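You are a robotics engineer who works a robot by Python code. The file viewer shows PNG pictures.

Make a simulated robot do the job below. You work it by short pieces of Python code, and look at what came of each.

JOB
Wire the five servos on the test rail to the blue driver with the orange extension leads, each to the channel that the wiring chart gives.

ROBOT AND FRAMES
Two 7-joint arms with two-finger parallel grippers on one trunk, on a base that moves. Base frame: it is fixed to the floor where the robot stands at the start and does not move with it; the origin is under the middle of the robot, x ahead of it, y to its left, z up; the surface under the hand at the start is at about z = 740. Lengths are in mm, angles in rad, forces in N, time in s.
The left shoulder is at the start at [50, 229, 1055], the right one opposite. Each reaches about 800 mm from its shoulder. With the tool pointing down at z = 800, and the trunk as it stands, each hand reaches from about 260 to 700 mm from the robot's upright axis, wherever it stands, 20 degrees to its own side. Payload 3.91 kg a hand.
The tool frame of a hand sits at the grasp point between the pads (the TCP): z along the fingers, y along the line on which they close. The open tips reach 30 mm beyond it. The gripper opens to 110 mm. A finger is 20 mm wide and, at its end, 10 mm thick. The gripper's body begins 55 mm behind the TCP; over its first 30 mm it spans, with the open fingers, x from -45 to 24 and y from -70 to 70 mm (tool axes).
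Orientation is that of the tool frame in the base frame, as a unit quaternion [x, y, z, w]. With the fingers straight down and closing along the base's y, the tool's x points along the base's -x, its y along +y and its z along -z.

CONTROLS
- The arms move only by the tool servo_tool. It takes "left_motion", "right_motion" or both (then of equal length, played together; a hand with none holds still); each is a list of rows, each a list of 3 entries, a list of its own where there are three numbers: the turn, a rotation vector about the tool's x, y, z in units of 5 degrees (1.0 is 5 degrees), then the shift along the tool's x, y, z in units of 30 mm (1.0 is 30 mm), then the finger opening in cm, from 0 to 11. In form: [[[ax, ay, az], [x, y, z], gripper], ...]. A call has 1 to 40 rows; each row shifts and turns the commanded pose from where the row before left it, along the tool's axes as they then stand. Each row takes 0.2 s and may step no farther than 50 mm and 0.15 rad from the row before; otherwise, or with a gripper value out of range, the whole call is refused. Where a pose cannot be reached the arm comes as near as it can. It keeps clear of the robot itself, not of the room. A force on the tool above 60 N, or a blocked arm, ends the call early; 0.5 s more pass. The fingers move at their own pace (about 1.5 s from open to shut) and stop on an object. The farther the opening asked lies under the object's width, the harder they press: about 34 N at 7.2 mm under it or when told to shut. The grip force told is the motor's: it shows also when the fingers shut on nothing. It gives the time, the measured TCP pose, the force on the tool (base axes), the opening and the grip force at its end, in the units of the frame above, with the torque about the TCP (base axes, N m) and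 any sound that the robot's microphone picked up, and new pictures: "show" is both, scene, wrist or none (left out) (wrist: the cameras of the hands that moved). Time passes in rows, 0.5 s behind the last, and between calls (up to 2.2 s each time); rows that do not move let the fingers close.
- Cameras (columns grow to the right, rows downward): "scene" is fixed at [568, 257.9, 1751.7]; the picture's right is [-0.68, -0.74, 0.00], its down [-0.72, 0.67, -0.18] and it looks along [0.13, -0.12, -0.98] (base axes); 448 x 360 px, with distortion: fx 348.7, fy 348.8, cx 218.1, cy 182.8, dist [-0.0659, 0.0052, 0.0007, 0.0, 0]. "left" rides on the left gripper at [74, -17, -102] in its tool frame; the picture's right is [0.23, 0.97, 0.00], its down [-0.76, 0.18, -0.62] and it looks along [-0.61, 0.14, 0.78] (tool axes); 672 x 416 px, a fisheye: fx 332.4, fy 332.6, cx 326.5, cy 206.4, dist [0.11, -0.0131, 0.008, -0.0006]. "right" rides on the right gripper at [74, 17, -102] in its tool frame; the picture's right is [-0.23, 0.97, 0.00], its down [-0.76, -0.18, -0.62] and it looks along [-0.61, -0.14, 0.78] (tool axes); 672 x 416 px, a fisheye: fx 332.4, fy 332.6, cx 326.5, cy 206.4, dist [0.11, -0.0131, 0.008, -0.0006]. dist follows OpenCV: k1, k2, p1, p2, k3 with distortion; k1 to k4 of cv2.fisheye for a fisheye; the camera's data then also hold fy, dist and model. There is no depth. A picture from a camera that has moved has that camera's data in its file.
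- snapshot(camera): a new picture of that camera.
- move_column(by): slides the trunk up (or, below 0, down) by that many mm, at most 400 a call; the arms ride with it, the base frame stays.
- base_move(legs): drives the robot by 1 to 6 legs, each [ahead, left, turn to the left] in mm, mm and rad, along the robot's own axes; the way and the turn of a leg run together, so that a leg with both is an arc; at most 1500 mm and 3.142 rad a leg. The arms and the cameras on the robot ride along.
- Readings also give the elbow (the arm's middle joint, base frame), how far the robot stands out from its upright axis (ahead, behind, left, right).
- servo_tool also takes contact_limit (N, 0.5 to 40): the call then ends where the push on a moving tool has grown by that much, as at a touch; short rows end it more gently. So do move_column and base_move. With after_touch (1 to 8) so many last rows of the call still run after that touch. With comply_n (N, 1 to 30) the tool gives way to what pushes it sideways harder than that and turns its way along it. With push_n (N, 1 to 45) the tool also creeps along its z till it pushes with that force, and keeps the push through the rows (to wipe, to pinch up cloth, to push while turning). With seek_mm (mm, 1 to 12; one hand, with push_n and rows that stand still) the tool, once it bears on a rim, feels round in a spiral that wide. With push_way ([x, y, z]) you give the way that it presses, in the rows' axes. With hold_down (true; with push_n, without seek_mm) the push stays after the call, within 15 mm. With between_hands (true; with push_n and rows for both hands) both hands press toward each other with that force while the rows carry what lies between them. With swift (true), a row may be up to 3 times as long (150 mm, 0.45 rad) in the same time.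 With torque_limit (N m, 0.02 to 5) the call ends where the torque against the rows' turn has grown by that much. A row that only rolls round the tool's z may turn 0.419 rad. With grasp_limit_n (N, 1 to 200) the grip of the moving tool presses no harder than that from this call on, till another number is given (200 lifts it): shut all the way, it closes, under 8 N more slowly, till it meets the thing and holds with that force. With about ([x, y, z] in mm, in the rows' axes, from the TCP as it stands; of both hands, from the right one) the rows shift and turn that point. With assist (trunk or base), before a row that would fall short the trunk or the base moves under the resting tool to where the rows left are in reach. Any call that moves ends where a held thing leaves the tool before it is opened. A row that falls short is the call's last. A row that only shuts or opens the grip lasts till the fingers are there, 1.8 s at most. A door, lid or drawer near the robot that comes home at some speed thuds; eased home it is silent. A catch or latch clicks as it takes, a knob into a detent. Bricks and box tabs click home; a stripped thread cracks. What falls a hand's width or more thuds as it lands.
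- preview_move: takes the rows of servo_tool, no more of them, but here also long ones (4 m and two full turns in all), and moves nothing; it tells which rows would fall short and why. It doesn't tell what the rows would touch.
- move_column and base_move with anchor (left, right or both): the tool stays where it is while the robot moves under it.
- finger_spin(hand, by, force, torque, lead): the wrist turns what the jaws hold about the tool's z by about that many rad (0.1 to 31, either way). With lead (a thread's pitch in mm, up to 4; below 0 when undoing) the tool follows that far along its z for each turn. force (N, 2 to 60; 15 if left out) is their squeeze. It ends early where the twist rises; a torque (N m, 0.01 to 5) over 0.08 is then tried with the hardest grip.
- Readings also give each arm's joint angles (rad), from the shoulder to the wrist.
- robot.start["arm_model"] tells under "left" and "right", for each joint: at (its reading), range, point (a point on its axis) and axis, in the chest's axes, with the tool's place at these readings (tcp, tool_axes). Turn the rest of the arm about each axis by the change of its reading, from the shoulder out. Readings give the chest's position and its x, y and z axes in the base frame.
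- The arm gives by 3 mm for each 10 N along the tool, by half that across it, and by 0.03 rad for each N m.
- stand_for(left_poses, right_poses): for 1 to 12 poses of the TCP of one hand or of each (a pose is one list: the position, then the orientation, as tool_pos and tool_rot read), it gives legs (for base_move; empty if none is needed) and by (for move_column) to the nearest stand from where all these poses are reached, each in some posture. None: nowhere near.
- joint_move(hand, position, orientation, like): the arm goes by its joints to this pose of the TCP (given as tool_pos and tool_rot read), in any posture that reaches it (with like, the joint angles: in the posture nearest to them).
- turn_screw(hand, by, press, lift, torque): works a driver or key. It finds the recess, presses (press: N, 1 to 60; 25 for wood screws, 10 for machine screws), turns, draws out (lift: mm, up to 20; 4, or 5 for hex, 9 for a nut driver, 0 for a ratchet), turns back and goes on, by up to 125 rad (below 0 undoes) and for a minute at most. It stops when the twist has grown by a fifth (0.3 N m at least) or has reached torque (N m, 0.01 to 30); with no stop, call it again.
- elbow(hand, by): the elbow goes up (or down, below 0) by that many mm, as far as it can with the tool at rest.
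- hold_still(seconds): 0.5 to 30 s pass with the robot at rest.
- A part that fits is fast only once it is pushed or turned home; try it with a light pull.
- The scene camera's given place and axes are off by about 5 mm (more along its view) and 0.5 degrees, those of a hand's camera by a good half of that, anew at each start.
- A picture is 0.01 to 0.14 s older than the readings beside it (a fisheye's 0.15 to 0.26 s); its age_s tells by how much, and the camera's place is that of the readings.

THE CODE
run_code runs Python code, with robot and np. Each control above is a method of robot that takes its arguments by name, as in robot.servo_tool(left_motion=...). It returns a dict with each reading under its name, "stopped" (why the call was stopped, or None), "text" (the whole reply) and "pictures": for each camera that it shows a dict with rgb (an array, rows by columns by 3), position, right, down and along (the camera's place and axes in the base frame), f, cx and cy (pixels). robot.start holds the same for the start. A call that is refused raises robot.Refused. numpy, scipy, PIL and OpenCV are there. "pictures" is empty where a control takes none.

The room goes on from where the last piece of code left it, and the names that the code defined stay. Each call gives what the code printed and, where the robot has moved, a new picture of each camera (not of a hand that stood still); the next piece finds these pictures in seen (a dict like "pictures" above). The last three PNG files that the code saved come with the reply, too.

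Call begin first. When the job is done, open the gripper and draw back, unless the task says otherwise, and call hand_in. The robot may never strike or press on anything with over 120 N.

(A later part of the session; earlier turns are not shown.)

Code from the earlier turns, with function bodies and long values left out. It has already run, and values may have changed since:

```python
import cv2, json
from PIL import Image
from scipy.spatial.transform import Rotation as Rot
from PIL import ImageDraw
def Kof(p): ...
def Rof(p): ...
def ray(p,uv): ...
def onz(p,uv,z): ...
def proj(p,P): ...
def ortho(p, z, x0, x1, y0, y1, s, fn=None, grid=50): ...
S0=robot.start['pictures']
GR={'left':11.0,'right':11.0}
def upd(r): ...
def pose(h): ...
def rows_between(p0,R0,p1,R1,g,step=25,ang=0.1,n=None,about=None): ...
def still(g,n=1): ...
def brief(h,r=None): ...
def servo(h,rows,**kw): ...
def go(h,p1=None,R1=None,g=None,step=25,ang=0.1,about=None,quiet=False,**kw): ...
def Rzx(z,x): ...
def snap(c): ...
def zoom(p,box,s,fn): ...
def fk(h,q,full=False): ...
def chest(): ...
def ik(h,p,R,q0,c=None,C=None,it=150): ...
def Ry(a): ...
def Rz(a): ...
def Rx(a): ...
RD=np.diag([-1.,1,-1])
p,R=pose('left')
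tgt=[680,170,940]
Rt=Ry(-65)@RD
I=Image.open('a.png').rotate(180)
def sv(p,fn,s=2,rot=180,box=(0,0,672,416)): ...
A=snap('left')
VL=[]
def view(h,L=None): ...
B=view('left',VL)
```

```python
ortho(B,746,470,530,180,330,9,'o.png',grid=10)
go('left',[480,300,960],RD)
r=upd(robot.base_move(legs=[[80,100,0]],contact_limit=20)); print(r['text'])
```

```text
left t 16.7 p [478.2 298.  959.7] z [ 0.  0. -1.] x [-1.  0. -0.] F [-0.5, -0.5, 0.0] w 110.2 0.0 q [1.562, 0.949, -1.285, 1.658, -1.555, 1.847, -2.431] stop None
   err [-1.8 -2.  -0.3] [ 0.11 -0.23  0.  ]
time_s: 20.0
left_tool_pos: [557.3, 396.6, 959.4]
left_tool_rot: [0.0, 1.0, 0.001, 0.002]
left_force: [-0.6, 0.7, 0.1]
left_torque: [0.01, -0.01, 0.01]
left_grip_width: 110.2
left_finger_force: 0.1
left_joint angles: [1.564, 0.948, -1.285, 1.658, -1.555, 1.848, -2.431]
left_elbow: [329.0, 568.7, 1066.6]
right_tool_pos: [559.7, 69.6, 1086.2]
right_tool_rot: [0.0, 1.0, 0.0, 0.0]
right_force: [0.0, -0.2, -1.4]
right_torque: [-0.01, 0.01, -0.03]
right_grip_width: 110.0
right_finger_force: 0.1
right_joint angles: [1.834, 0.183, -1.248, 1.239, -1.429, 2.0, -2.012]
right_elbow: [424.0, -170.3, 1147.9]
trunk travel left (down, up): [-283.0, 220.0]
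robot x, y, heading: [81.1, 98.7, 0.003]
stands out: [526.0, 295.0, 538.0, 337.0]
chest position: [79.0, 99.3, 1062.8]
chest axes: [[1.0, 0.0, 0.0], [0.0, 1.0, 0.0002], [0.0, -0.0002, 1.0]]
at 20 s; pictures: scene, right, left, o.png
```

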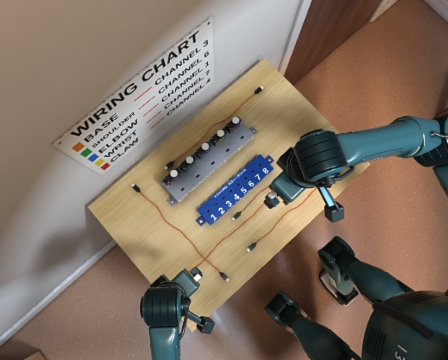

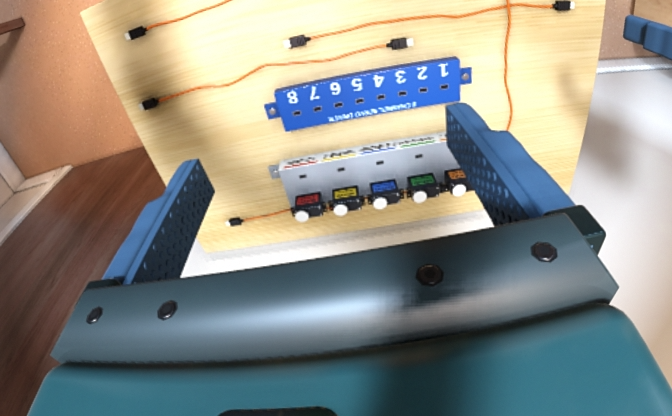

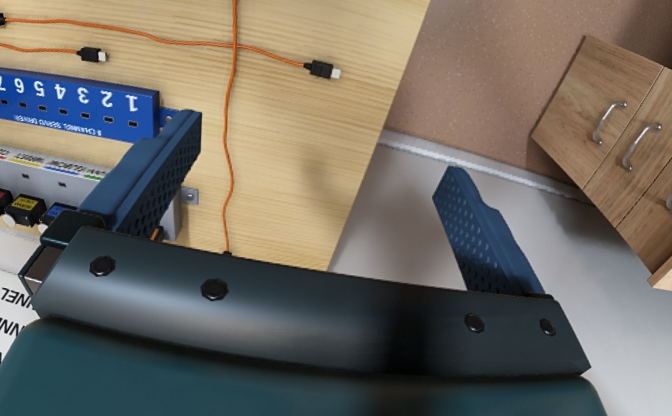

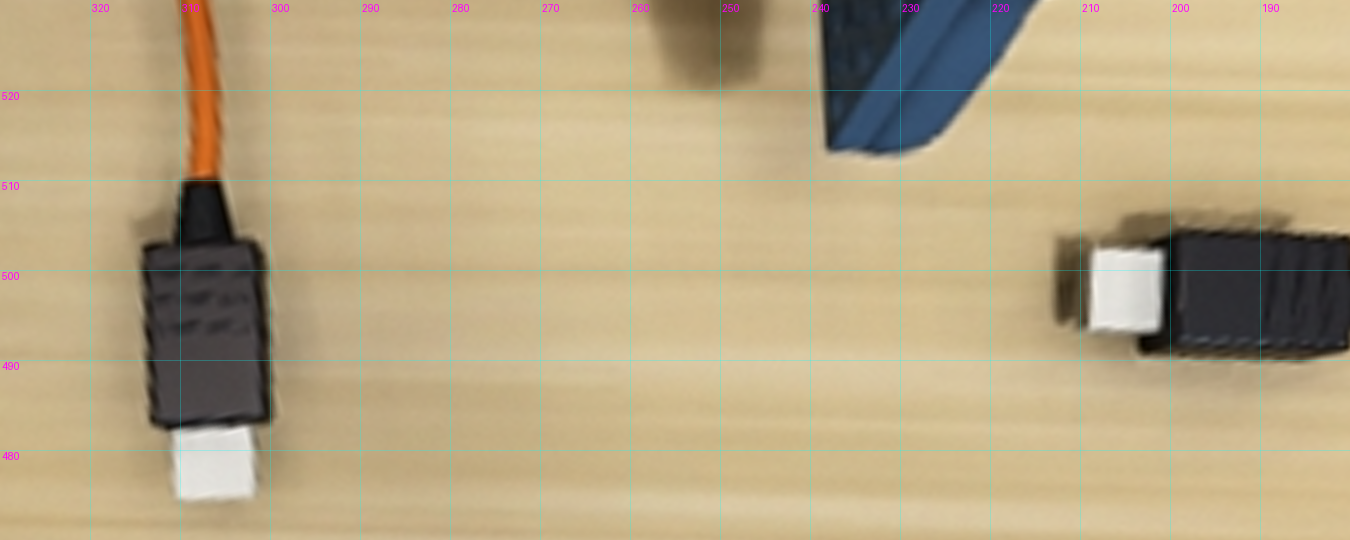

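```python
VR=[]
def prev(h,p1,R1):
    p,R=pose(h); t=robot.preview_move(**{h+'_motion':rows_between(p,R,np.array(p1,float),R1,GR[h],n=12)})['text']
    return t
def safe_go(h,p1,R1,**kw):
    t=prev(h,p1,R1)
    if 'every row is in reach' not in t: print('NOT OK',t); return None
    return go(h,p1,R1,**kw)
vs=[([650,110,900],RD),([670,30,860],Rz(25)@RD),([660,170,860],Rz(-30)@RD),([680,110,850],Ry(-20)@RD),([660,120,880],Rz(-80)@RD),([640,40,830],Ry(-35)@RD)]
for p,R in vs:
    if safe_go('right',p,R) is not None: view('right',VR)
def sheet(L,fn,cols=2,s=1,rot=True):
    ims=[(x['rgb'][::-1,::-1] if rot else x['rgb']) if isinstance(x,dict) else x for x in L]
    while len(ims)%cols: ims.append(np.zeros_like(ims[0]))
    A=np.vstack([np.hstack(ims[i:i+cols]) for i in range(0,len(ims),cols)])
    I=Image.fromarray(A); I.resize((int(I.width*s),int(I.height*s)),Image.BICUBIC).save(fn)
sheet(VR,'a.png')
```

```text
right t 22.1 p [648.4 108.3 901.6] z [-0.  0. -1.] x [-1.  0.  0.] F [-0.2, -1.1, 0.2] w 110.0 0.0 q [1.649, -0.019, -1.597, 0.836, -1.492, 1.606, -2.288] stop None
   err [-1.6 -1.7  1.6] [0.   0.11 0.  ]
right t 24.1 p [672.2  32.6 858.3] z [-0.  0. -1.] x [-0.91 -0.42 -0.  ] F [-1.3, 0.1, -0.2] w 110.0 0.2 q [1.578, 0.155, -1.62, 0.902, -1.534, 1.536, -2.833] stop None
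   err [ 2.2  2.6 -1.7] [0.22 0.05 0.07]
right t 27.0 p [659.2 170.1 858.4] z [-0. -0. -1.] x [-0.87  0.5   0.  ] F [-0.9, -0.5, -0.1] w 110.0 0.1 q [1.566, -0.374, -1.621, 0.286, -1.524, 1.555, -1.96] stop None
   err [-0.8  0.1 -1.6] [-0.19  0.17  0.09]
right t 29.2 p [677.2 108.5 851.8] z [ 0.34  0.   -0.94] x [-0.94  0.   -0.34] F [-0.3, -1.0, 0.2] w 110.0 0.0 q [1.618, 0.079, -1.744, 1.103, -1.759, 1.265, -2.058] stop None
   err [-2.8 -1.5  1.8] [ 0.13 -0.04 -0.09]
right t 33.1 p [661.3 117.9 880.1] z [ 0.  0. -1.] x [-0.17  0.99 -0.  ] F [-0.8, -0.5, -0.5] w 110.0 0.0 q [1.609, -0.099, -1.604, 0.686, -1.518, 1.576, -0.955] stop None
   err [ 1.3 -2.1  0.1] [ 0.01 -0.16 -0.18]
right t 37.1 p [638.7  41.7 829.4] z [ 0.57 -0.   -0.82] x [-0.82 -0.   -0.57] F [0.0, 0.4, -0.7] w 110.0 0.0 q [1.712, 0.354, -1.962, 1.653, -2.114, 1.107, -1.623] stop None
   err [-1.3  1.7 -0.6] [-0.11  0.09 -0.03]
at 38 s; pictures: scene, right, a.png
```

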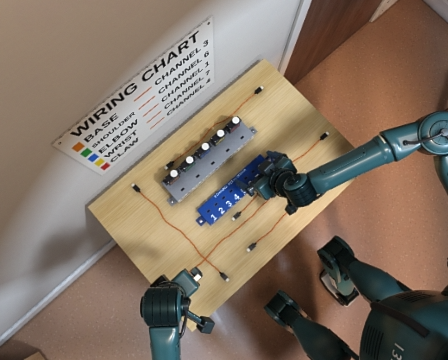

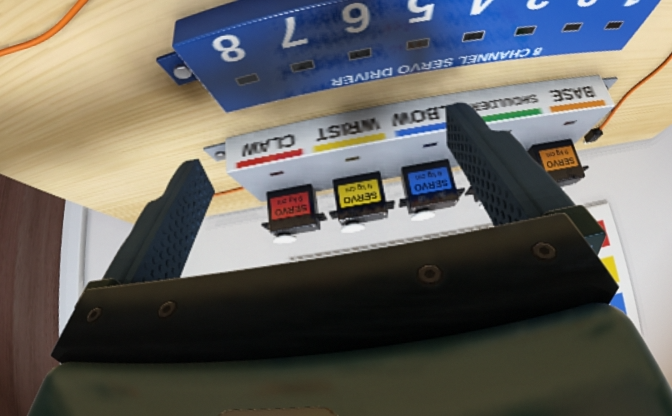

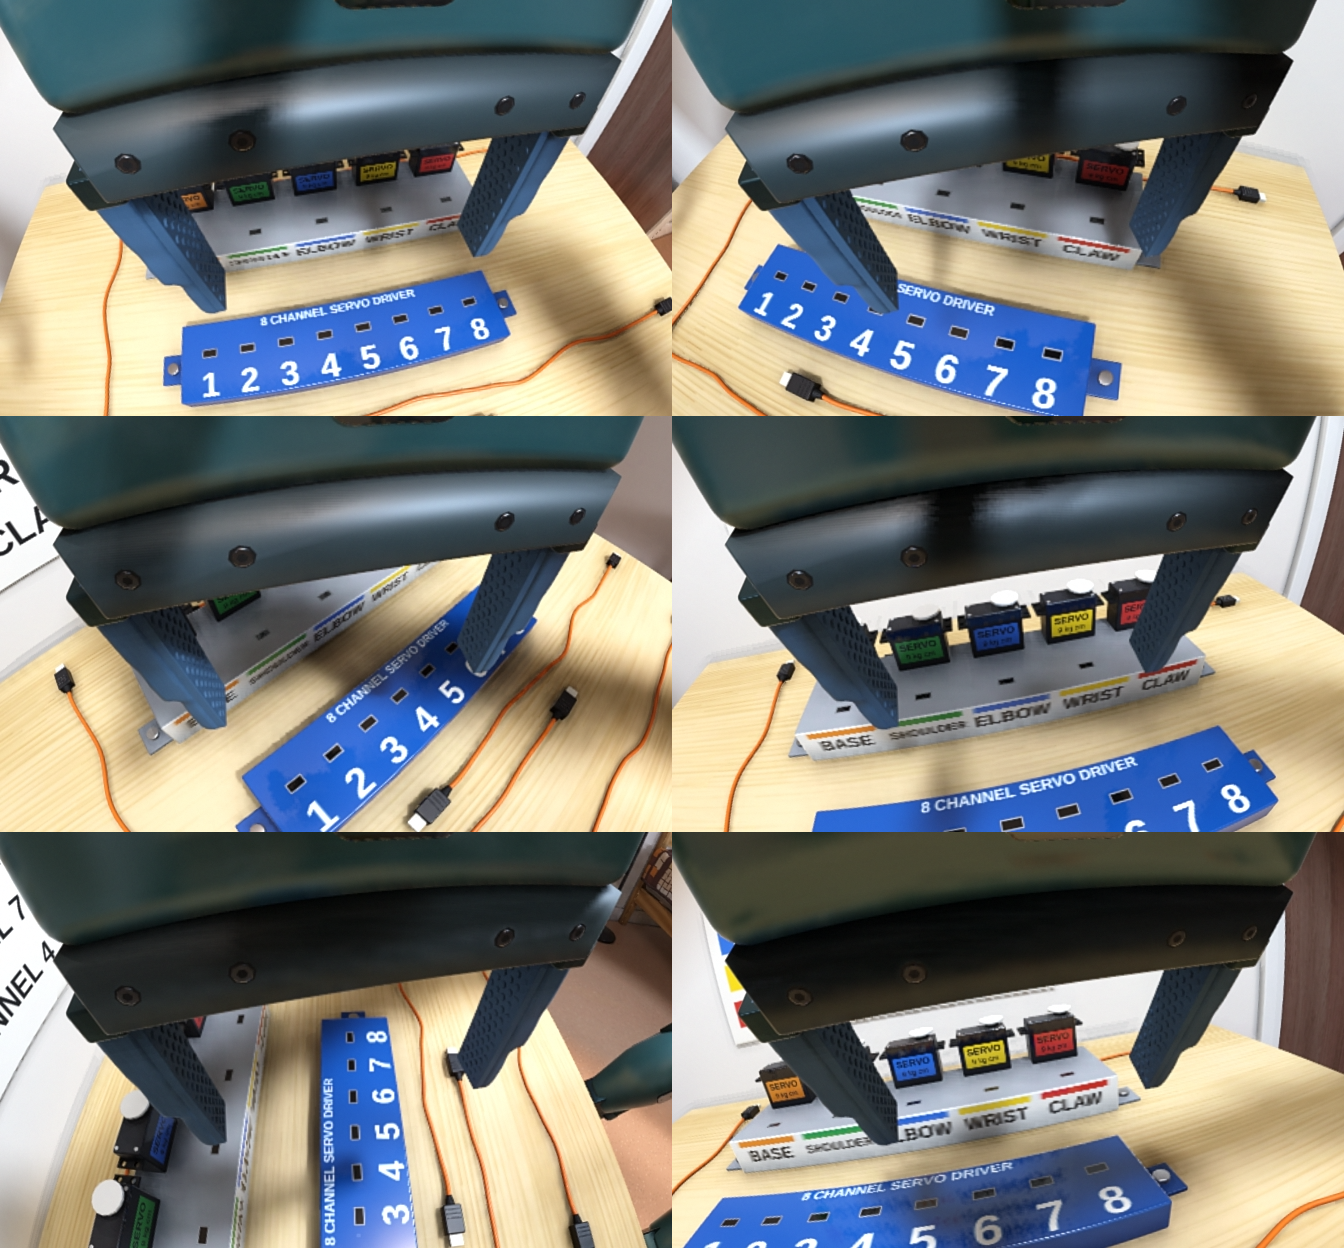

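```python
safe_go('right',[520,-230,980],RD)
VL2=[]
vs=[([650,130,900],RD),([670,200,860],Rz(-20)@RD),([660,70,860],Rz(30)@RD),([680,130,850],Ry(-20)@RD),([660,110,880],Rz(80)@RD),([640,190,830],Ry(-35)@RD)]
for p,R in vs:
    if safe_go('left',p,R) is not None: view('left',VL2)
sheet(VL2,'a.png')
```

```text
right t 40.8 p [ 521.6 -232.9  980.4] z [-0.    0.01 -1.  ] x [-1. -0.  0.] F [0.7, -0.8, -0.1] w 110.0 0.0 q [2.066, 1.093, -1.845, 1.752, -1.314, 1.695, -2.501] stop None
   err [ 1.6 -2.9  0.4] [0.46 0.11 0.23]
left t 43.8 p [649.4 129.9 899.8] z [ 0.  0. -1.] x [-1.  0. -0.] F [0.7, 0.5, -0.8] w 110.2 0.1 q [1.571, 0.108, -1.445, 0.97, -1.648, 1.674, -2.283] stop None
   err [-0.6 -0.1 -0.2] [ 0.23 -0.23  0.  ]
left t 45.5 p [670.2 200.4 860.8] z [-0.   -0.01 -1.  ] x [-0.94  0.35  0.  ] F [0.2, -0.1, 0.2] w 110.2 0.1 q [1.508, 0.246, -1.471, 0.977, -1.663, 1.606, -2.768] stop None
   err [0.2 0.4 0.8] [-0.32  0.17 -0.28]
left t 48.2 p [659.6  67.8 859.8] z [-0.  0. -1.] x [-0.86 -0.51  0.  ] F [-0.7, 0.2, -0.3] w 110.2 0.0 q [1.522, -0.154, -1.471, 0.614, -1.684, 1.6, -1.845] stop None
   err [-0.4 -2.2 -0.2] [0.16 0.28 0.49]
left t 50.5 p [680.8 131.4 849.6] z [ 0.35  0.   -0.94] x [-0.94  0.01 -0.35] F [0.1, -0.3, 0.4] w 110.2 0.1 q [1.522, 0.208, -1.593, 1.208, -1.913, 1.337, -2.101] stop None
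   err [ 0.8  1.4 -0.4] [ 0.17 -0.51 -0.32]
left t 54.4 p [660.  109.8 881.3] z [-0.   -0.01 -1.  ] x [-0.17 -0.99  0.01] F [-0.7, 0.1, -0.9] w 110.2 0.0 q [1.531, 0.014, -1.428, 0.827, -1.693, 1.646, -0.935] stop None
   err [ 0.  -0.2  1.3] [-0.31  0.19  0.18]
left t 58.5 p [641.1 192.1 829.3] z [ 0.57  0.   -0.82] x [-0.82  0.   -0.57] F [0.7, -0.4, 0.3] w 110.2 0.0 q [1.525, 0.503, -1.731, 1.702, -2.239, 1.223, -1.773] stop None
   err [ 1.1  2.1 -0.7] [ 0.25  0.31 -0.04]
at 59 s; pictures: scene, right, left, a.png
```

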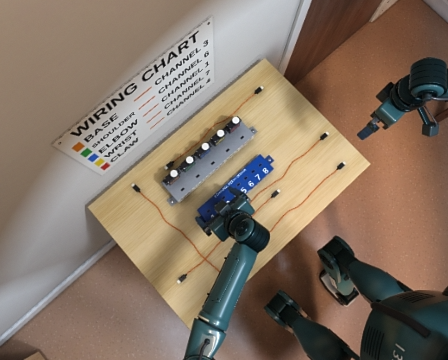

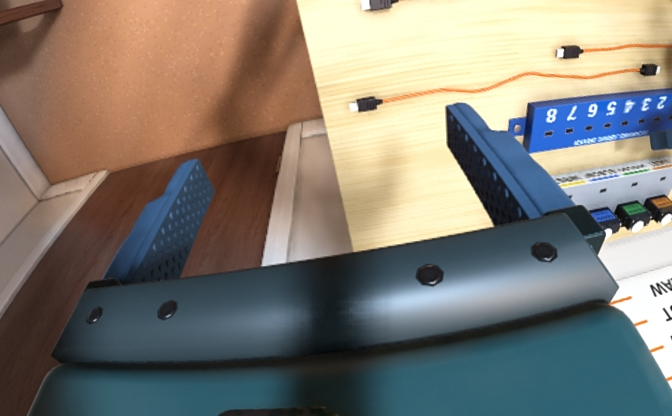

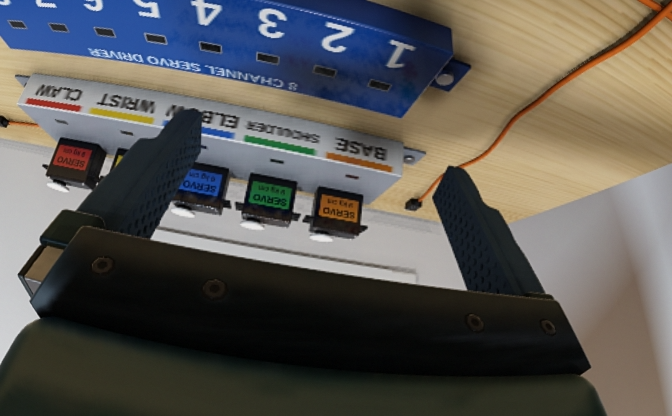

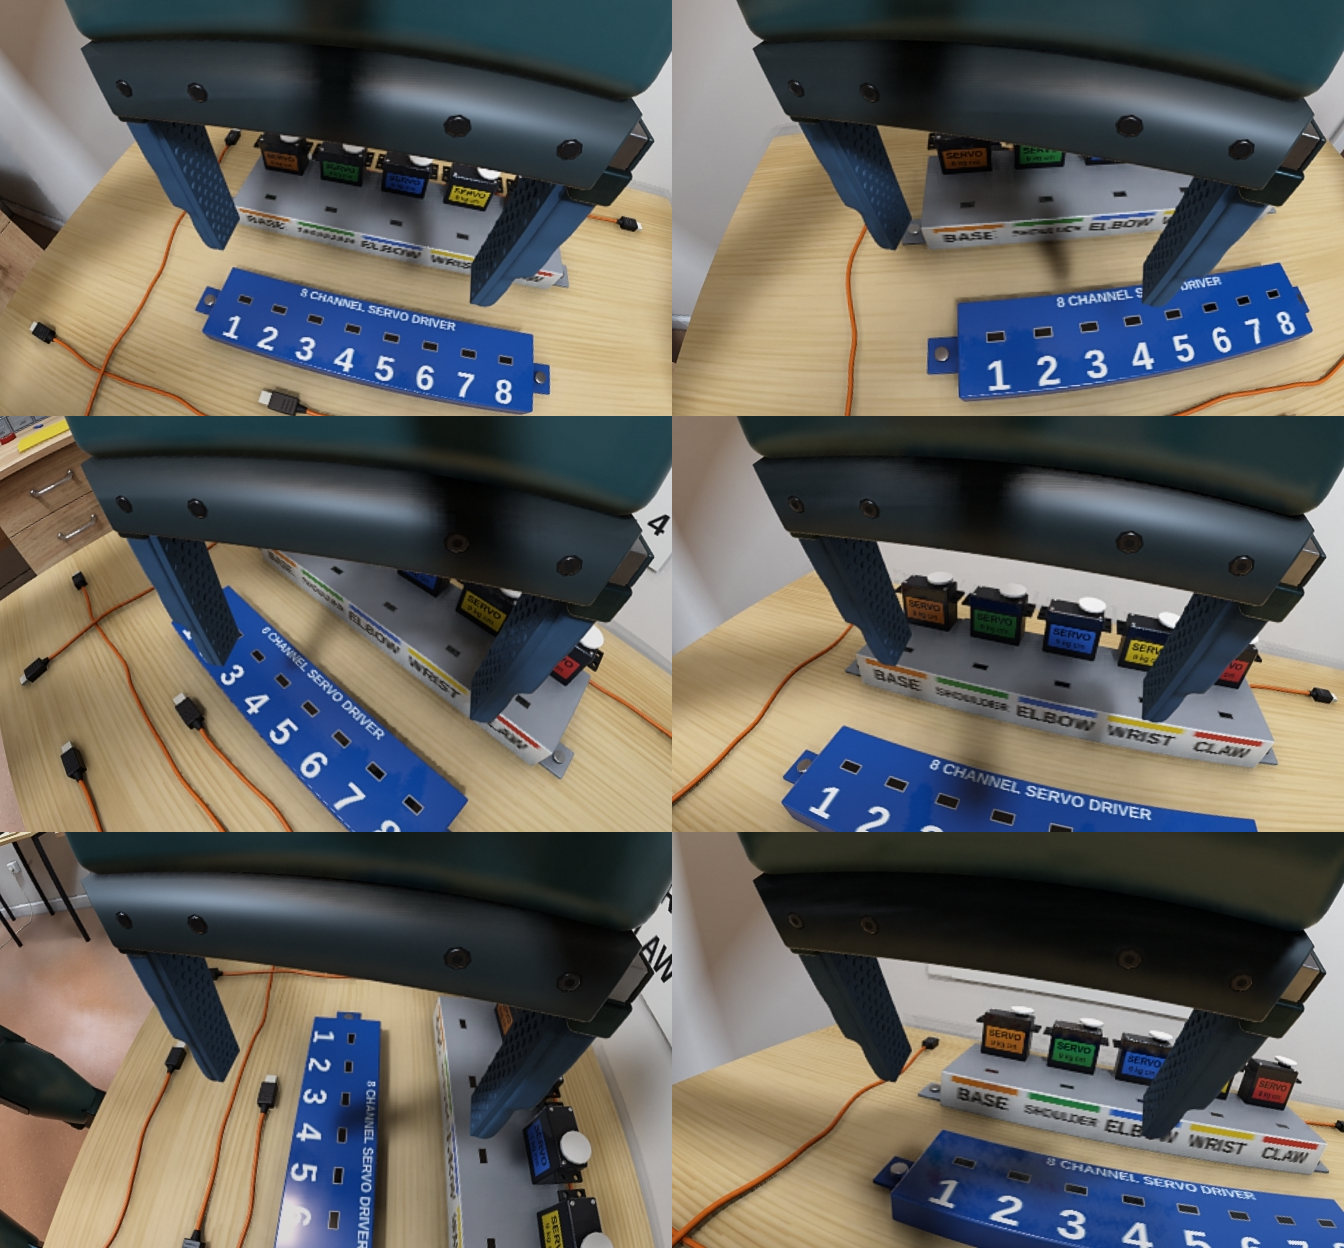

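```python
from scipy.optimize import least_squares
from scipy import ndimage as ndi
obsR=[{'d1':(209,353),'d2':(247,348),'d3':(286,342),'d4':(324,335),'d5':(363,327),'d6':(400,318),'d7':(435,310),'d8':(469,301),'r2':(255,231),'r3':(321,220),'r4':(386,209),'r5':(445,199)},
{'d1':(781,276),'d2':(809,286),'d3':(841,297),'d5':(916,321),'d6':(959,332),'d7':(1005,343),'d8':(1053,354),'r3':(944,193),'r4':(1017,206),'r5':(1098,220)},
{'d1':(295,783),'d2':(333,753),'d3':(368,723),'d4':(399,695),'d5':(427,671),'r2':(262,635),'r3':(325,595)},
{'r1':(843,708),'r2':(923,695),'r3':(1006,681),'r4':(1086,665),'d4':(1012,823),'d5':(1068,811),'d6':(1121,796),'d7':(1169,780),'d8':(1213,764)},
{'d8':(350,1037),'d7':(352,1064),'d6':(353,1096),'d5':(355,1132),'d4':(357,1171),'d3':(359,1215),'r5':(240,1019),'r4':(228,1074),'r2':(203,1234)},
{'r1':(773,1124),'r3':(913,1102),'r4':(991,1089),'r5':(1066,1075),'d1':(730,1222),'d2':(772,1221),'d3':(818,1217),'d4':(870,1211),'d5':(926,1204),'d6':(983,1193),'d7':(1042,1181)}]
obsL=[{'d1':(245,299),'d2':(279,309),'d3':(315,319),'d4':(353,329),'d5':(391,338),'d6':(429,346),'d7':(468,353),'d8':(505,360),'r1':(271,197),'r2':(332,209),'r3':(397,223),'r4':(463,236)},
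{'d1':(995,336),'d2':(1043,332),'d3':(1089,327),'d4':(1132,321),'d5':(1173,314),'d6':(1210,307),'d7':(1243,300),'d8':(1273,293),'r1':(969,203),'r2':(1046,199),'r3':(1119,195)},
{'d3':(258,656),'d4':(282,680),'d5':(311,708),'d6':(341,738),'d7':(376,771),'d8':(413,804),'r2':(338,570),'r3':(391,607),'r4':(453,651)},
{'d1':(850,766),'d2':(896,784),'d3':(947,801),'d4':(1002,817),'r2':(980,666),'r3':(1062,684),'r5':(1225,715)},
{'d1':(351,1038),'d2':(348,1066),'d3':(346,1099),'d4':(342,1135),'d5':(338,1175),'d6':(334,1220),'r1':(463,1024),'r2':(472,1080),'r3':(483,1156)},
{'r1':(992,1072),'r2':(1067,1086),'r5':(1275,1123),'d1':(963,1163),'d2':(1019,1177),'d3':(1076,1189),'d4':(1133,1200),'d5':(1187,1208),'d6':(1237,1215)}]
def refine(p,uv):
    g=p['rgb'].astype(float).max(2); u,v=int(round(uv[0])),int(round(uv[1])); W=14
    pad=np.pad(g,W,mode='edge'); w=pad[v:v+2*W+1,u:u+2*W+1]
    w=cv2.resize(w,None,fx=4,fy=4,interpolation=cv2.INTER_CUBIC)
    c=w[4*W-6:4*W+10,4*W-6:4*W+10]; lo=np.percentile(c,15); bg=np.median(w)
    lab,n=ndi.label(w<(lo+bg)/2); iy,ix=np.unravel_index(np.argmin(c),c.shape); l=lab[4*W-6+iy,4*W-6+ix]
    m=ndi.binary_fill_holes(lab==l); yy,xx=np.nonzero(m)
    return np.array([u-W+(xx.mean()+.5)/4-.5,v-W+(yy.mean()+.5)/4-.5]),m.sum()/16
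OBS=[]
for V,O in((VR,obsR),(VL2,obsL)):
    for i,(p,o) in enumerate(zip(V,O)):
        for k,(a,b) in o.items():
            uv=np.array([671-(a-672*(i%2)),415-(b-416*(i//2))],float); r,ar=refine(p,uv)
            if np.linalg.norm(r-uv)<2.5: OBS.append((p,k,r))
            else: print('rej',i,k,r-uv,ar)
# nominal mounts in tool frame
NOM={}
for h,V in(('right',VR),('left',VL2)):
    ts=[p['tool'][1].T@(p['position']-p['tool'][0]) for p in V]; Rs=Rot.from_matrix([p['tool'][1].T@Rof(p) for p in V])
    NOM[h]=(np.mean(ts,0),Rs.mean().as_matrix()); print(h,np.array(ts),np.degrees((Rs*Rs.mean().inv()).magnitude()))
def corr(p,d):
    # correction d (6) in the camera's own axes
    R=Rof(p); q=dict(p); q['position']=np.array(p['position'])+R@d[:3]; R2=R@Rot.from_rotvec(d[3:]).as_matrix()
    q['right'],q['down'],q['along']=R2.T; return q
names=['d%d'%i for i in range(1,9)]+['r%d'%i for i in range(1,6)]
P0=np.array([[657,208-29*i,760] for i in range(8)]+[[755,222-59*i,770] for i in range(5)],float)
views=VR+VL2
def res(x,useview=True):
    P=x[12:12+39].reshape(-1,3); d={'right':x[:6],'left':x[6:12]}; dv=x[51:].reshape(-1,6); out=[]
    for j,v in enumerate(views):
        q=corr(v,d[v['hand']]+dv[j]); oo=[(names.index(k),r) for p,k,r in OBS if p is v]
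        out.append(((proj(q,P[[a for a,b in oo]])-np.array([b for a,b in oo]))/0.3).ravel())
    out.append(x[:12]/np.array([2.5]*3+[.005]*3+[2.5]*3+[.005]*3)); out.append((dv/np.array([.4]*3+[.002]*3)).ravel())
    return np.concatenate(out)
x0=np.r_[np.zeros(12),P0.ravel(),np.zeros(6*len(views))]
s=least_squares(res,x0,loss='soft_l1',x_scale='jac'); x=s.x
print('rms px',np.sqrt(np.mean(res(x)[:2*len(OBS)]**2))*.3)
np.set_printoptions(precision=3); print(x[:6],x[6:12]); print(x[51:].reshape(-1,6)*[1,1,1,57,57,57]); np.set_printoptions(precision=2)
SK=dict(zip(names,x[12:51].reshape(-1,3))); CAL={'right':x[:6].copy(),'left':x[6:12].copy()}
for k in names: print(k,SK[k])
```

```text
rej 4 r2 [-6.87 -4.98] 256.75
rej 5 r5 [-6.71 -2.55] 41.5
right [[  71.7    16.8  -101.6 ]
 [  73.94   15.66 -102.3 ]
 [  72.82   17.07 -103.34]
 [  71.65   16.1  -103.37]
 [  74.1    19.32 -102.76]
 [  71.26   16.85 -102.34]] [0.05 0.22 0.16 0.06 0.15 0.04]
left [[  74.7   -15.4  -100.83]
 [  73.19  -18.51 -100.48]
 [  73.5   -15.65 -100.94]
 [  75.31  -17.82 -102.02]
 [  73.    -15.94  -98.98]
 [  77.7   -16.76 -101.92]] [0.14 0.17 0.17 0.05 0.19 0.09]
rms px 0.09683550197670385
[ 2.247 -0.519  4.243 -0.003  0.004  0.002] [-0.595  0.135  3.475  0.     0.001 -0.005]
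[[ 0.419 -0.024 -0.593  0.034  0.101  0.068]
 [ 0.663  0.07   0.529 -0.061  0.019  0.087]
 [-0.136  0.102  0.045 -0.064 -0.008 -0.002]
 [ 0.012 -0.428  0.048  0.109  0.001 -0.013]
 [-1.536  0.302  0.533 -0.084 -0.156 -0.06 ]
 [-0.087 -0.109 -0.686  0.044  0.036 -0.043]
 [-0.526  0.252 -0.4   -0.063 -0.096 -0.091]
 [ 1.191 -0.014 -0.102  0.002  0.074  0.013]
 [-0.129 -0.145  0.103  0.042 -0.034 -0.01 ]
 [ 0.899 -0.029  0.506  0.002  0.073  0.063]
 [-0.104 -0.572 -0.849  0.192 -0.065  0.065]
 [-0.259  0.445  1.308 -0.125  0.057 -0.099]]
d1 [658.8  213.71 756.95]
d2 [658.16 184.65 757.04]
d3 [657.52 155.43 757.04]
d4 [656.81 126.31 757.23]
d5 [656.13  97.29 757.34]
d6 [655.46  68.25 757.43]
d7 [654.74  39.29 757.62]
d8 [654.1   10.36 757.78]
r1 [754.4  225.89 769.35]
r2 [752.99 167.75 769.45]
r3 [751.57 109.66 769.6 ]
r4 [750.45  51.54 769.51]
r5 [749.07  -6.65 769.58]
at 59 s; pictures: none, as the robot has not moved
```

```python
def mk(p,pos,R):
    q=dict(p); q['position']=np.array(pos); q['right'],q['down'],q['along']=R.T; return q
u_row=np.array([0.023,1,0]);u_row/=np.linalg.norm(u_row)
def model(a):
    u=np.array([np.sin(a[6]),np.cos(a[6]),0])
    return np.array([a[:3]-u*a[7]*i for i in range(8)]+[a[3:6]-u*a[8]*i for i in range(5)])
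def res2(x,sig=1.0):
    P=model(x[12:21]); d={'right':x[:6],'left':x[6:12]}; dv=x[21:].reshape(-1,6); out=[]
    for j,v in enumerate(views):
        q=corr(v,d[v['hand']]+dv[j]); oo=[(names.index(k),r) for p,k,r in OBS if p is v]
        out.append(((proj(q,P[[a for a,b in oo]])-np.array([b for a,b in oo]))/0.15).ravel())
    out.append(x[:12]/np.array([2]*3+[.004]*3+[2]*3+[.004]*3)); out.append((dv/np.array([sig]*3+[.002]*3)).ravel())
    return np.concatenate(out)
x0=np.r_[np.zeros(12),SK['d1'],SK['r1'],0.023,29,58,np.zeros(6*len(views))]
s=least_squares(res2,x0,x_scale='jac'); x=s.x
print('rms px',np.sqrt(np.mean(res2(x)[:2*len(OBS)]**2))*.15); np.set_printoptions(precision=3);print(x[:21]);np.set_printoptions(precision=2)
dv=x[21:].reshape(-1,6); d={'right':x[:6],'left':x[6:12]}
for j,v in enumerate(views):
    q=corr(v,d[v['hand']]+dv[j]); tp,tR=v['tool']
    print(v['hand'],'dv',Rof(v)@dv[j,:3],'in tool',tR.T@(q['position']-tp),np.degrees(Rot.from_matrix(NOM[v['hand']][1].T@tR.T@Rof(q)).as_rotvec()))
XB=x.copy()
zoom(VL2[0],(130,90,270,200),7,'a.png'); zoom(VL2[0],(400,130,540,240),7,'b.png')
```

```text
rms px 0.0982065646739806
[  1.124  -0.071   2.579  -0.002   0.005   0.003  -0.779   0.168   1.645   0.001   0.003  -0.003 658.101 213.967 756.921 754.468 226.324 769.096
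   0.023  29.309  58.625]
right dv [-0.42  1.38  0.62] in tool [  70.36   18.92 -100.16] [-0.11  0.24  0.18]
right dv [ 0.02  0.64 -0.4 ] in tool [ 71.88  16.99 -99.85] [-0.21  0.41  0.13]
right dv [-0.08 -0.2  -0.36] in tool [  71.03   17.6  -100.91] [-0.05  0.35  0.28]
right dv [ 0.02  0.72 -0.62] in tool [  70.08   17.56 -100.72] [-0.11  0.21  0.14]
right dv [-2.06 -1.71 -0.32] in tool [  71.     17.73 -100.39] [-0.06  0.21  0.27]
right dv [-0.79  0.06  0.09] in tool [  70.09   17.65 -100.81] [-0.08  0.27  0.18]
left dv [ 0.24 -1.07  0.94] in tool [  73.15  -16.96 -100.59] [ 0.04  0.06 -0.14]
left dv [ 0.05  1.38 -0.29] in tool [ 72.32 -17.7  -99.01] [ 0.16  0.24 -0.22]
left dv [ 0.27 -0.92 -0.02] in tool [ 72.42 -17.07 -99.74] [-0.01  0.13 -0.15]
left dv [ 0.56  1.25 -0.58] in tool [  73.69  -17.06 -100.09] [ 0.06  0.08 -0.22]
left dv [ 0.35 -1.42  0.51] in tool [ 73.04 -17.03 -98.31] [ 0.03  0.27 -0.22]
left dv [ 1.84 -0.11  0.43] in tool [  74.64  -17.36 -100.04] [ 0.05  0.26 -0.1 ]
at 59 s; pictures: a.png, b.png
```

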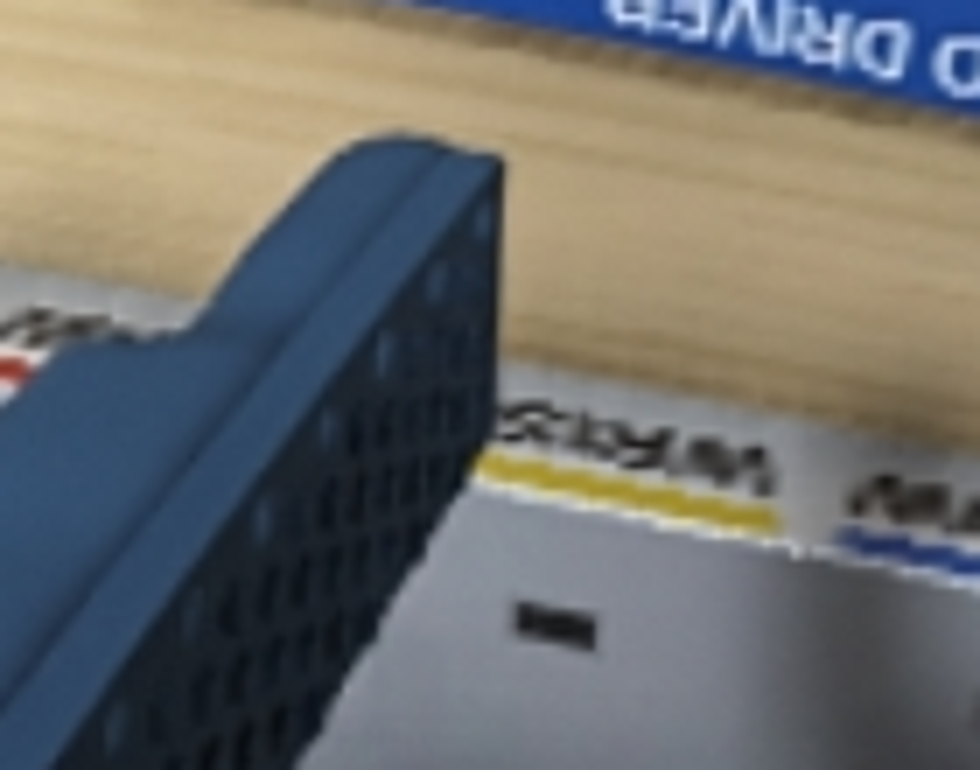

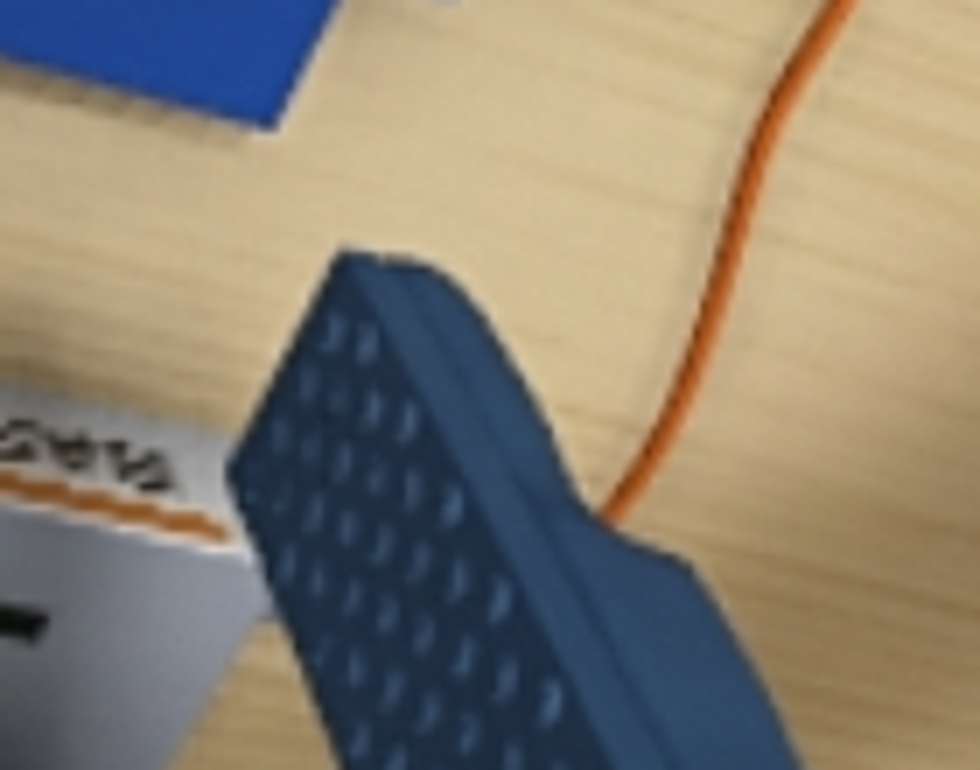

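```python
def camof(v,m,dv=None):
    tp,tR=v['tool']; h=v['hand']
    if dv is not None: tp=tp+dv[:3]; tR=Rot.from_rotvec(dv[3:]).as_matrix()@tR
    return mk(v,tp+tR@m[:3],tR@NOM[h][1]@Rot.from_rotvec(m[3:]).as_matrix())
def res3(x):
    P=model(x[12:21]); d={'right':x[:6],'left':x[6:12]}; dv=x[21:].reshape(-1,6); out=[]
    for j,v in enumerate(views):
        q=camof(v,d[v['hand']],dv[j]); oo=[(names.index(k),r) for p,k,r in OBS if p is v]
        out.append(((proj(q,P[[a for a,b in oo]])-np.array([b for a,b in oo]))/0.15).ravel())
    out.append((x[:12]-[74,17,-102,0,0,0,74,-17,-102,0,0,0])/np.array([2.5]*3+[.005]*3+[2.5]*3+[.005]*3)); out.append((dv/np.array([.5]*3+[.0012]*3)).ravel())
    return np.concatenate(out)
x0=np.r_[74,17,-102,0,0,0,74,-17,-102,0,0,0,XB[12:21],np.zeros(6*len(views))]
s=least_squares(res3,x0,x_scale='jac'); x=s.x
print('rms px',np.sqrt(np.mean(res3(x)[:2*len(OBS)]**2))*.15); np.set_printoptions(precision=3);print(x[:21]);print(np.sqrt(np.diag(np.linalg.inv(s.jac.T@s.jac)))[:21]);np.set_printoptions(precision=2)
print(x[21:].reshape(-1,6)*[1,1,1,57,57,57])
MNT={'right':x[:6].copy(),'left':x[6:12].copy()}; SK=dict(zip(names,model(x[12:21])))
def tcam(v):
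    h=v['hand'];m=MNT[h]; return mk(v,m[:3],NOM[h][1]@Rot.from_rotvec(m[3:]).as_matrix())
def wcam(v): return camof(v,MNT[v['hand']])
def onplane(p,uv,n,d):
    r=ray(p,uv);o=np.array(p['position']);n=np.array(n,float); t=(d-o@n)/(r@n); return (o+r*t[:,None]).squeeze()
T=tcam(VL2[0])
print(onplane(T,[(130+503/7-.5,90+157/7-.5),(130+494/7-.5,90+425/7-.5)],[0,1,0],-55.1))
print(onplane(T,[(400+343/7-.5,130+249/7-.5),(400+226/7-.5,130+470/7-.5)],[0,1,0],55.1))
zoom(VR[0],(130,130,270,240),7,'a.png'); zoom(VR[0],(400,80,540,190),7,'b.png')
```

```text
rms px 0.10021189003401973
[  70.206   17.628 -101.352   -0.001    0.005    0.003   72.791  -17.42  -100.482    0.002    0.003   -0.003  658.236  213.672  757.997  754.555
  226.009  770.041    0.023   29.275   58.57 ]
[0.536 0.414 0.741 0.001 0.001 0.001 0.541 0.413 0.739 0.001 0.001 0.001 0.348 0.434 0.688 0.362 0.466 0.678 0.002 0.096 0.195]
[[ 0.23  0.92 -0.26  0.01 -0.02 -0.  ]
 [-0.68 -0.82 -0.23  0.01  0.01  0.09]
 [-0.3   0.31  0.3   0.03 -0.06 -0.01]
 [ 0.66 -0.44  0.4  -0.07  0.   -0.03]
 [-0.11  0.4  -0.1   0.04 -0.03 -0.07]
 [ 0.72 -0.08  0.64 -0.01  0.01 -0.01]
 [ 0.11 -0.1   0.95 -0.03 -0.02 -0.07]
 [ 0.36 -0.5  -0.8  -0.03  0.02  0.07]
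 [ 0.67  0.46  0.31  0.03 -0.01 -0.04]
 [-0.34 -0.09  0.26 -0.08 -0.01 -0.05]
 [-0.42 -0.11 -1.03 -0.02  0.07  0.07]
 [-0.89  0.06 -0.44  0.05  0.03  0.04]]
[[ 12.97 -55.1   23.06]
 [ -5.04 -55.1   22.87]]
[[10.83 55.1  27.02]
 [-8.19 55.1  27.45]]
at 59 s; pictures: a.png, b.png
```

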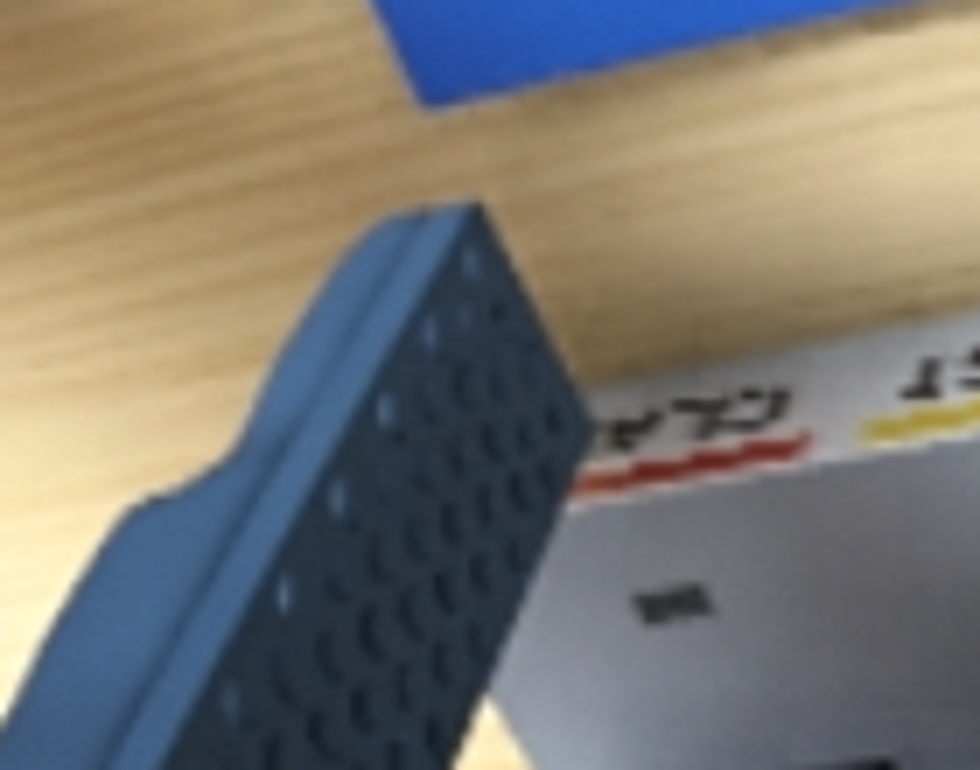

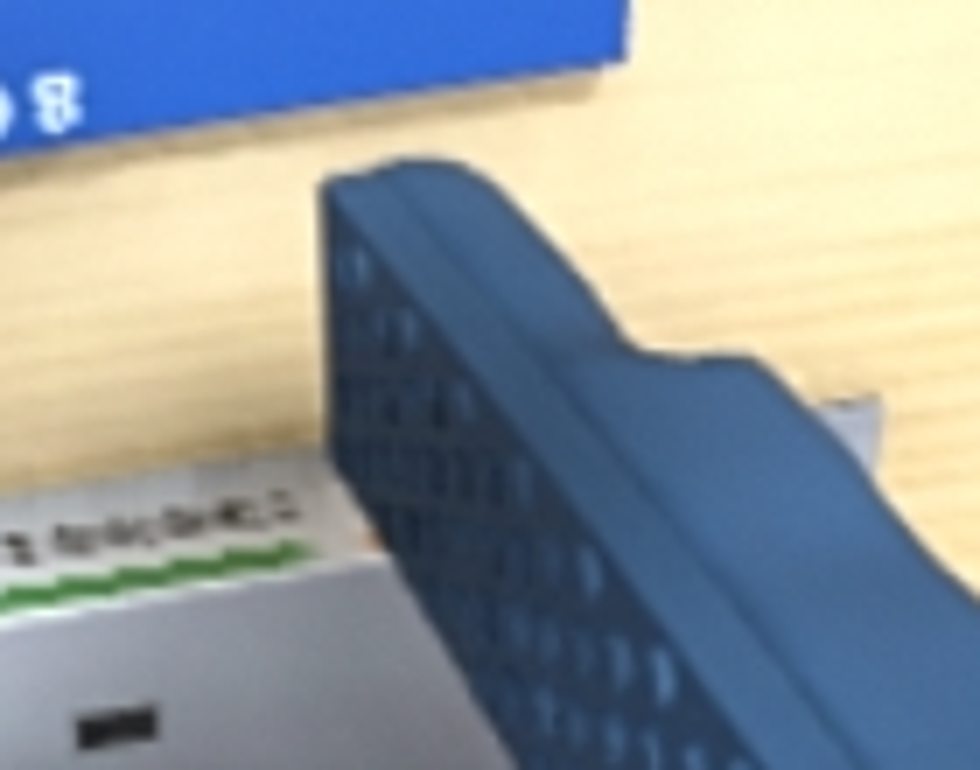

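```python
ZT=740.0; PT=8.0
def gframe(th=45,back=1.5,clear=0.5):
    # tool pose in the plug frame (axes p, s, n; origin at the middle of the body's front face)
    t=np.radians(th); z=np.array([np.sin(t),0,-np.cos(t)]); x=np.array([np.cos(t),0,np.sin(t)])
    A=np.array([-(20*np.cos(t)+back),0,-PT/2+clear]); return A+10*x-30*z,Rzx(z,x)
def grasp_pose(F,yaw,th=45,**k):
    p,R=gframe(th,**k); W=Rz(yaw); return np.array([F[0],F[1],ZT+PT/2])+W@p,W@R
safe_go('left',[520,420,980],RD)
gp,gR=grasp_pose([497.5,201],90)
print(gp,gR)
safe_go('right',[520,0,940],Rz(-80)@RD,g=3.2)
safe_go('right',gp+[0,0,40],gR)
V=view('right'); sv(V,'a.png',2)
```

```text
left t 61.9 p [517.8 418.  978.5] z [ 0.01 -0.   -1.  ] x [-1.   -0.01 -0.01] F [-1.1, 0.1, 0.6] w 110.2 0.1 q [1.813, 1.096, -1.536, 1.791, -1.405, 1.784, -2.421] stop None
   err [-2.2 -2.  -1.5] [-0.11 -0.34  0.34]
[497.5  171.22 768.78] [[ 0.    1.    0.  ]
 [ 0.71 -0.    0.71]
 [ 0.71  0.   -0.71]]
right t 65.1 p [518.1   1.2 939. ] z [ 0.01 -0.   -1.  ] x [-0.17  0.98 -0.  ] F [0.3, -0.5, 0.7] w 31.6 0.1 q [2.025, 0.503, -1.92, 1.773, -1.208, 1.386, -0.579] stop None
   err [-1.9  1.2 -1. ] [-0.13 -0.34 -0.02]
right t 67.4 p [497.6 172.8 808.9] z [-0.    0.71 -0.71] x [0.   0.71 0.71] F [-0.1, 0.8, 0.7] w 31.6 0.1 q [1.501, 0.415, -1.861, 1.747, -1.374, 0.517, -0.426] stop None
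   err [0.1  1.58 0.12] [ 0.08  0.36 -0.03]
at 68 s; pictures: scene, right, left, a.png
```

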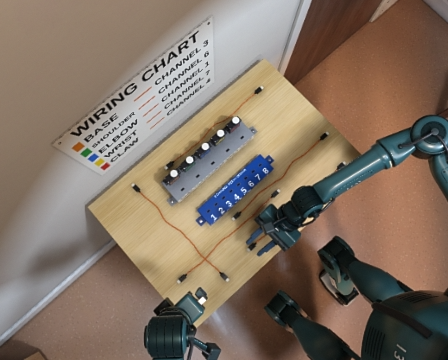

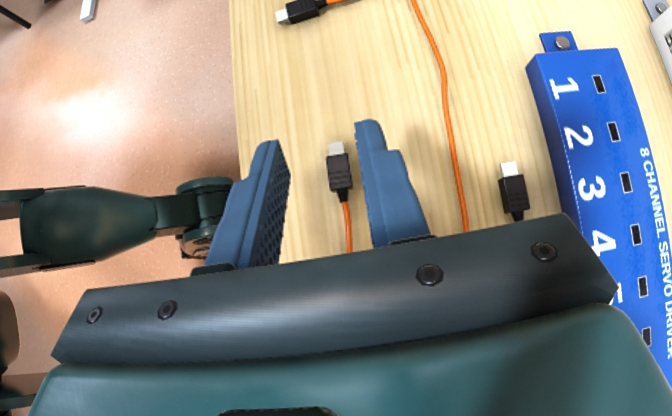

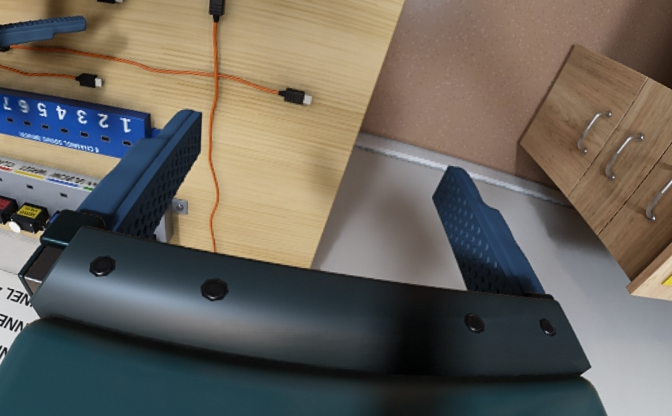

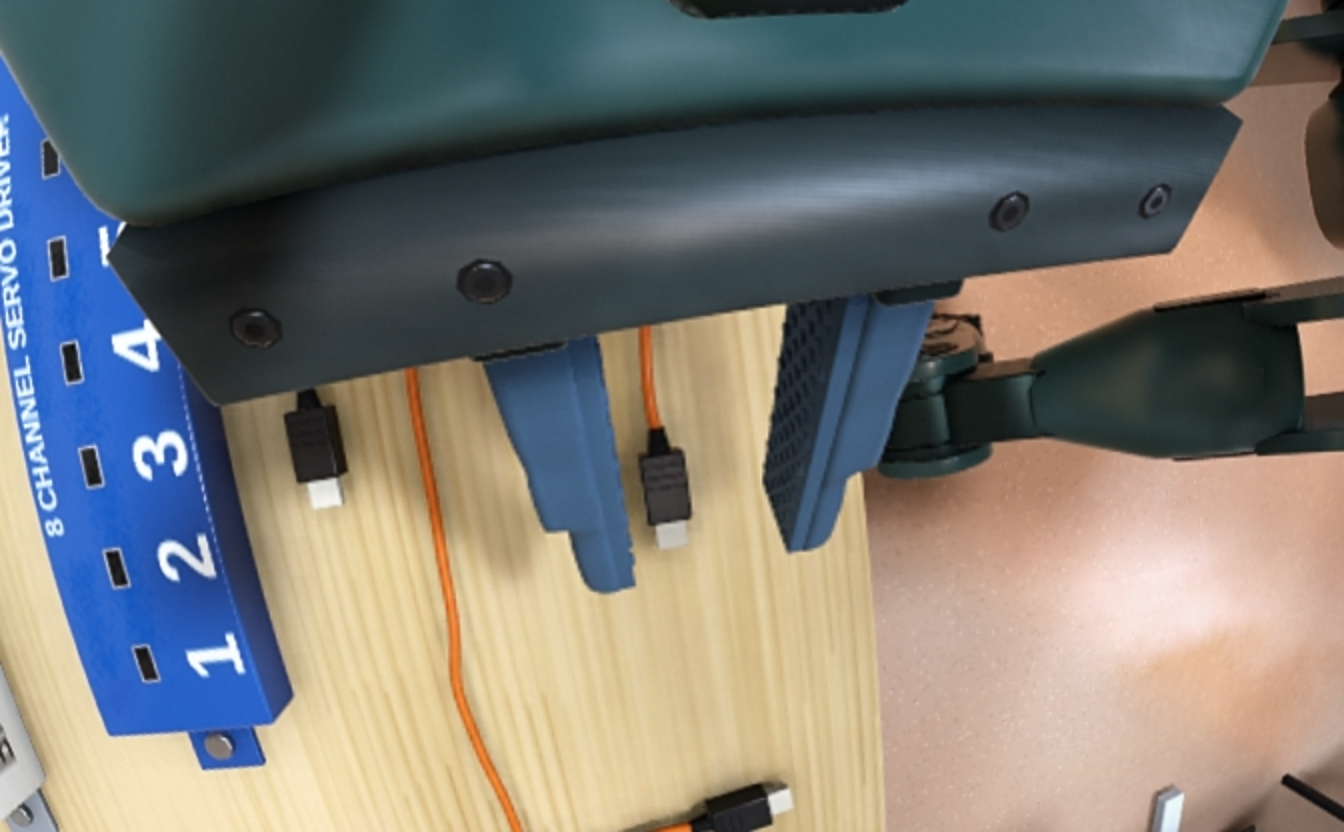

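```python
DIM=dict(L=20,W=13,T=8,l=8,w=9,t=4)
def boxpts(x0,x1,w,t): return np.array([[x,y,z] for x in(x0,x1) for y in(-w/2,w/2) for z in(-t/2,t/2)],float)
ED=[(0,1),(0,2),(1,3),(2,3),(4,5),(4,6),(5,7),(6,7),(0,4),(1,5),(2,6),(3,7)]
def crop_at(cam,P,r=40,s=8):
    c=proj(cam,P)[0]; u,v=int(c[0])-r,int(c[1])-r
    I=Image.fromarray(cam['rgb']).crop((u,v,u+2*r,v+2*r)).resize((2*r*s,2*r*s),Image.BICUBIC)
    return I,(lambda uv:(np.array(uv)-[u,v]+.5)*s)
def overlay(cam,F,R,r=36,s=6,gain=1.0,extra=None):
    I,f=crop_at(cam,np.array(F)+R@[-8,0,0],r,s); 
    I=Image.fromarray((255*(np.array(I)/255.)**0.65).astype('uint8'))
    J=I.copy(); D=ImageDraw.Draw(J)
    for B,col in((boxpts(-DIM['L'],0,DIM['W'],DIM['T']),(0,255,0)),(boxpts(0,DIM['l'],DIM['w'],DIM['t']),(255,0,0))):
        uv=f(proj(cam,np.array(F)+B@R.T))
        for a,b in ED: D.line([tuple(uv[a]),tuple(uv[b])],fill=col)
    if extra is not None:
        for poly in extra:
            uv=f(proj(cam,poly)); D.line([tuple(a) for a in uv]+[tuple(uv[0])],fill=(0,255,255))
    return np.vstack([np.array(I),np.array(J)])
F=[497.5,201,744]
sheet([overlay(wcam(v),F,Rz(90)) for v in (V,VL[1],VL[2])],'a.png',cols=3)
sheet([overlay(wcam(v),[594,169,744],Rz(90)) for v in (VR[2],VR[1],VL2[2])],'b.png',cols=3)
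```

```text
at 68 s; pictures: a.png, b.png
```

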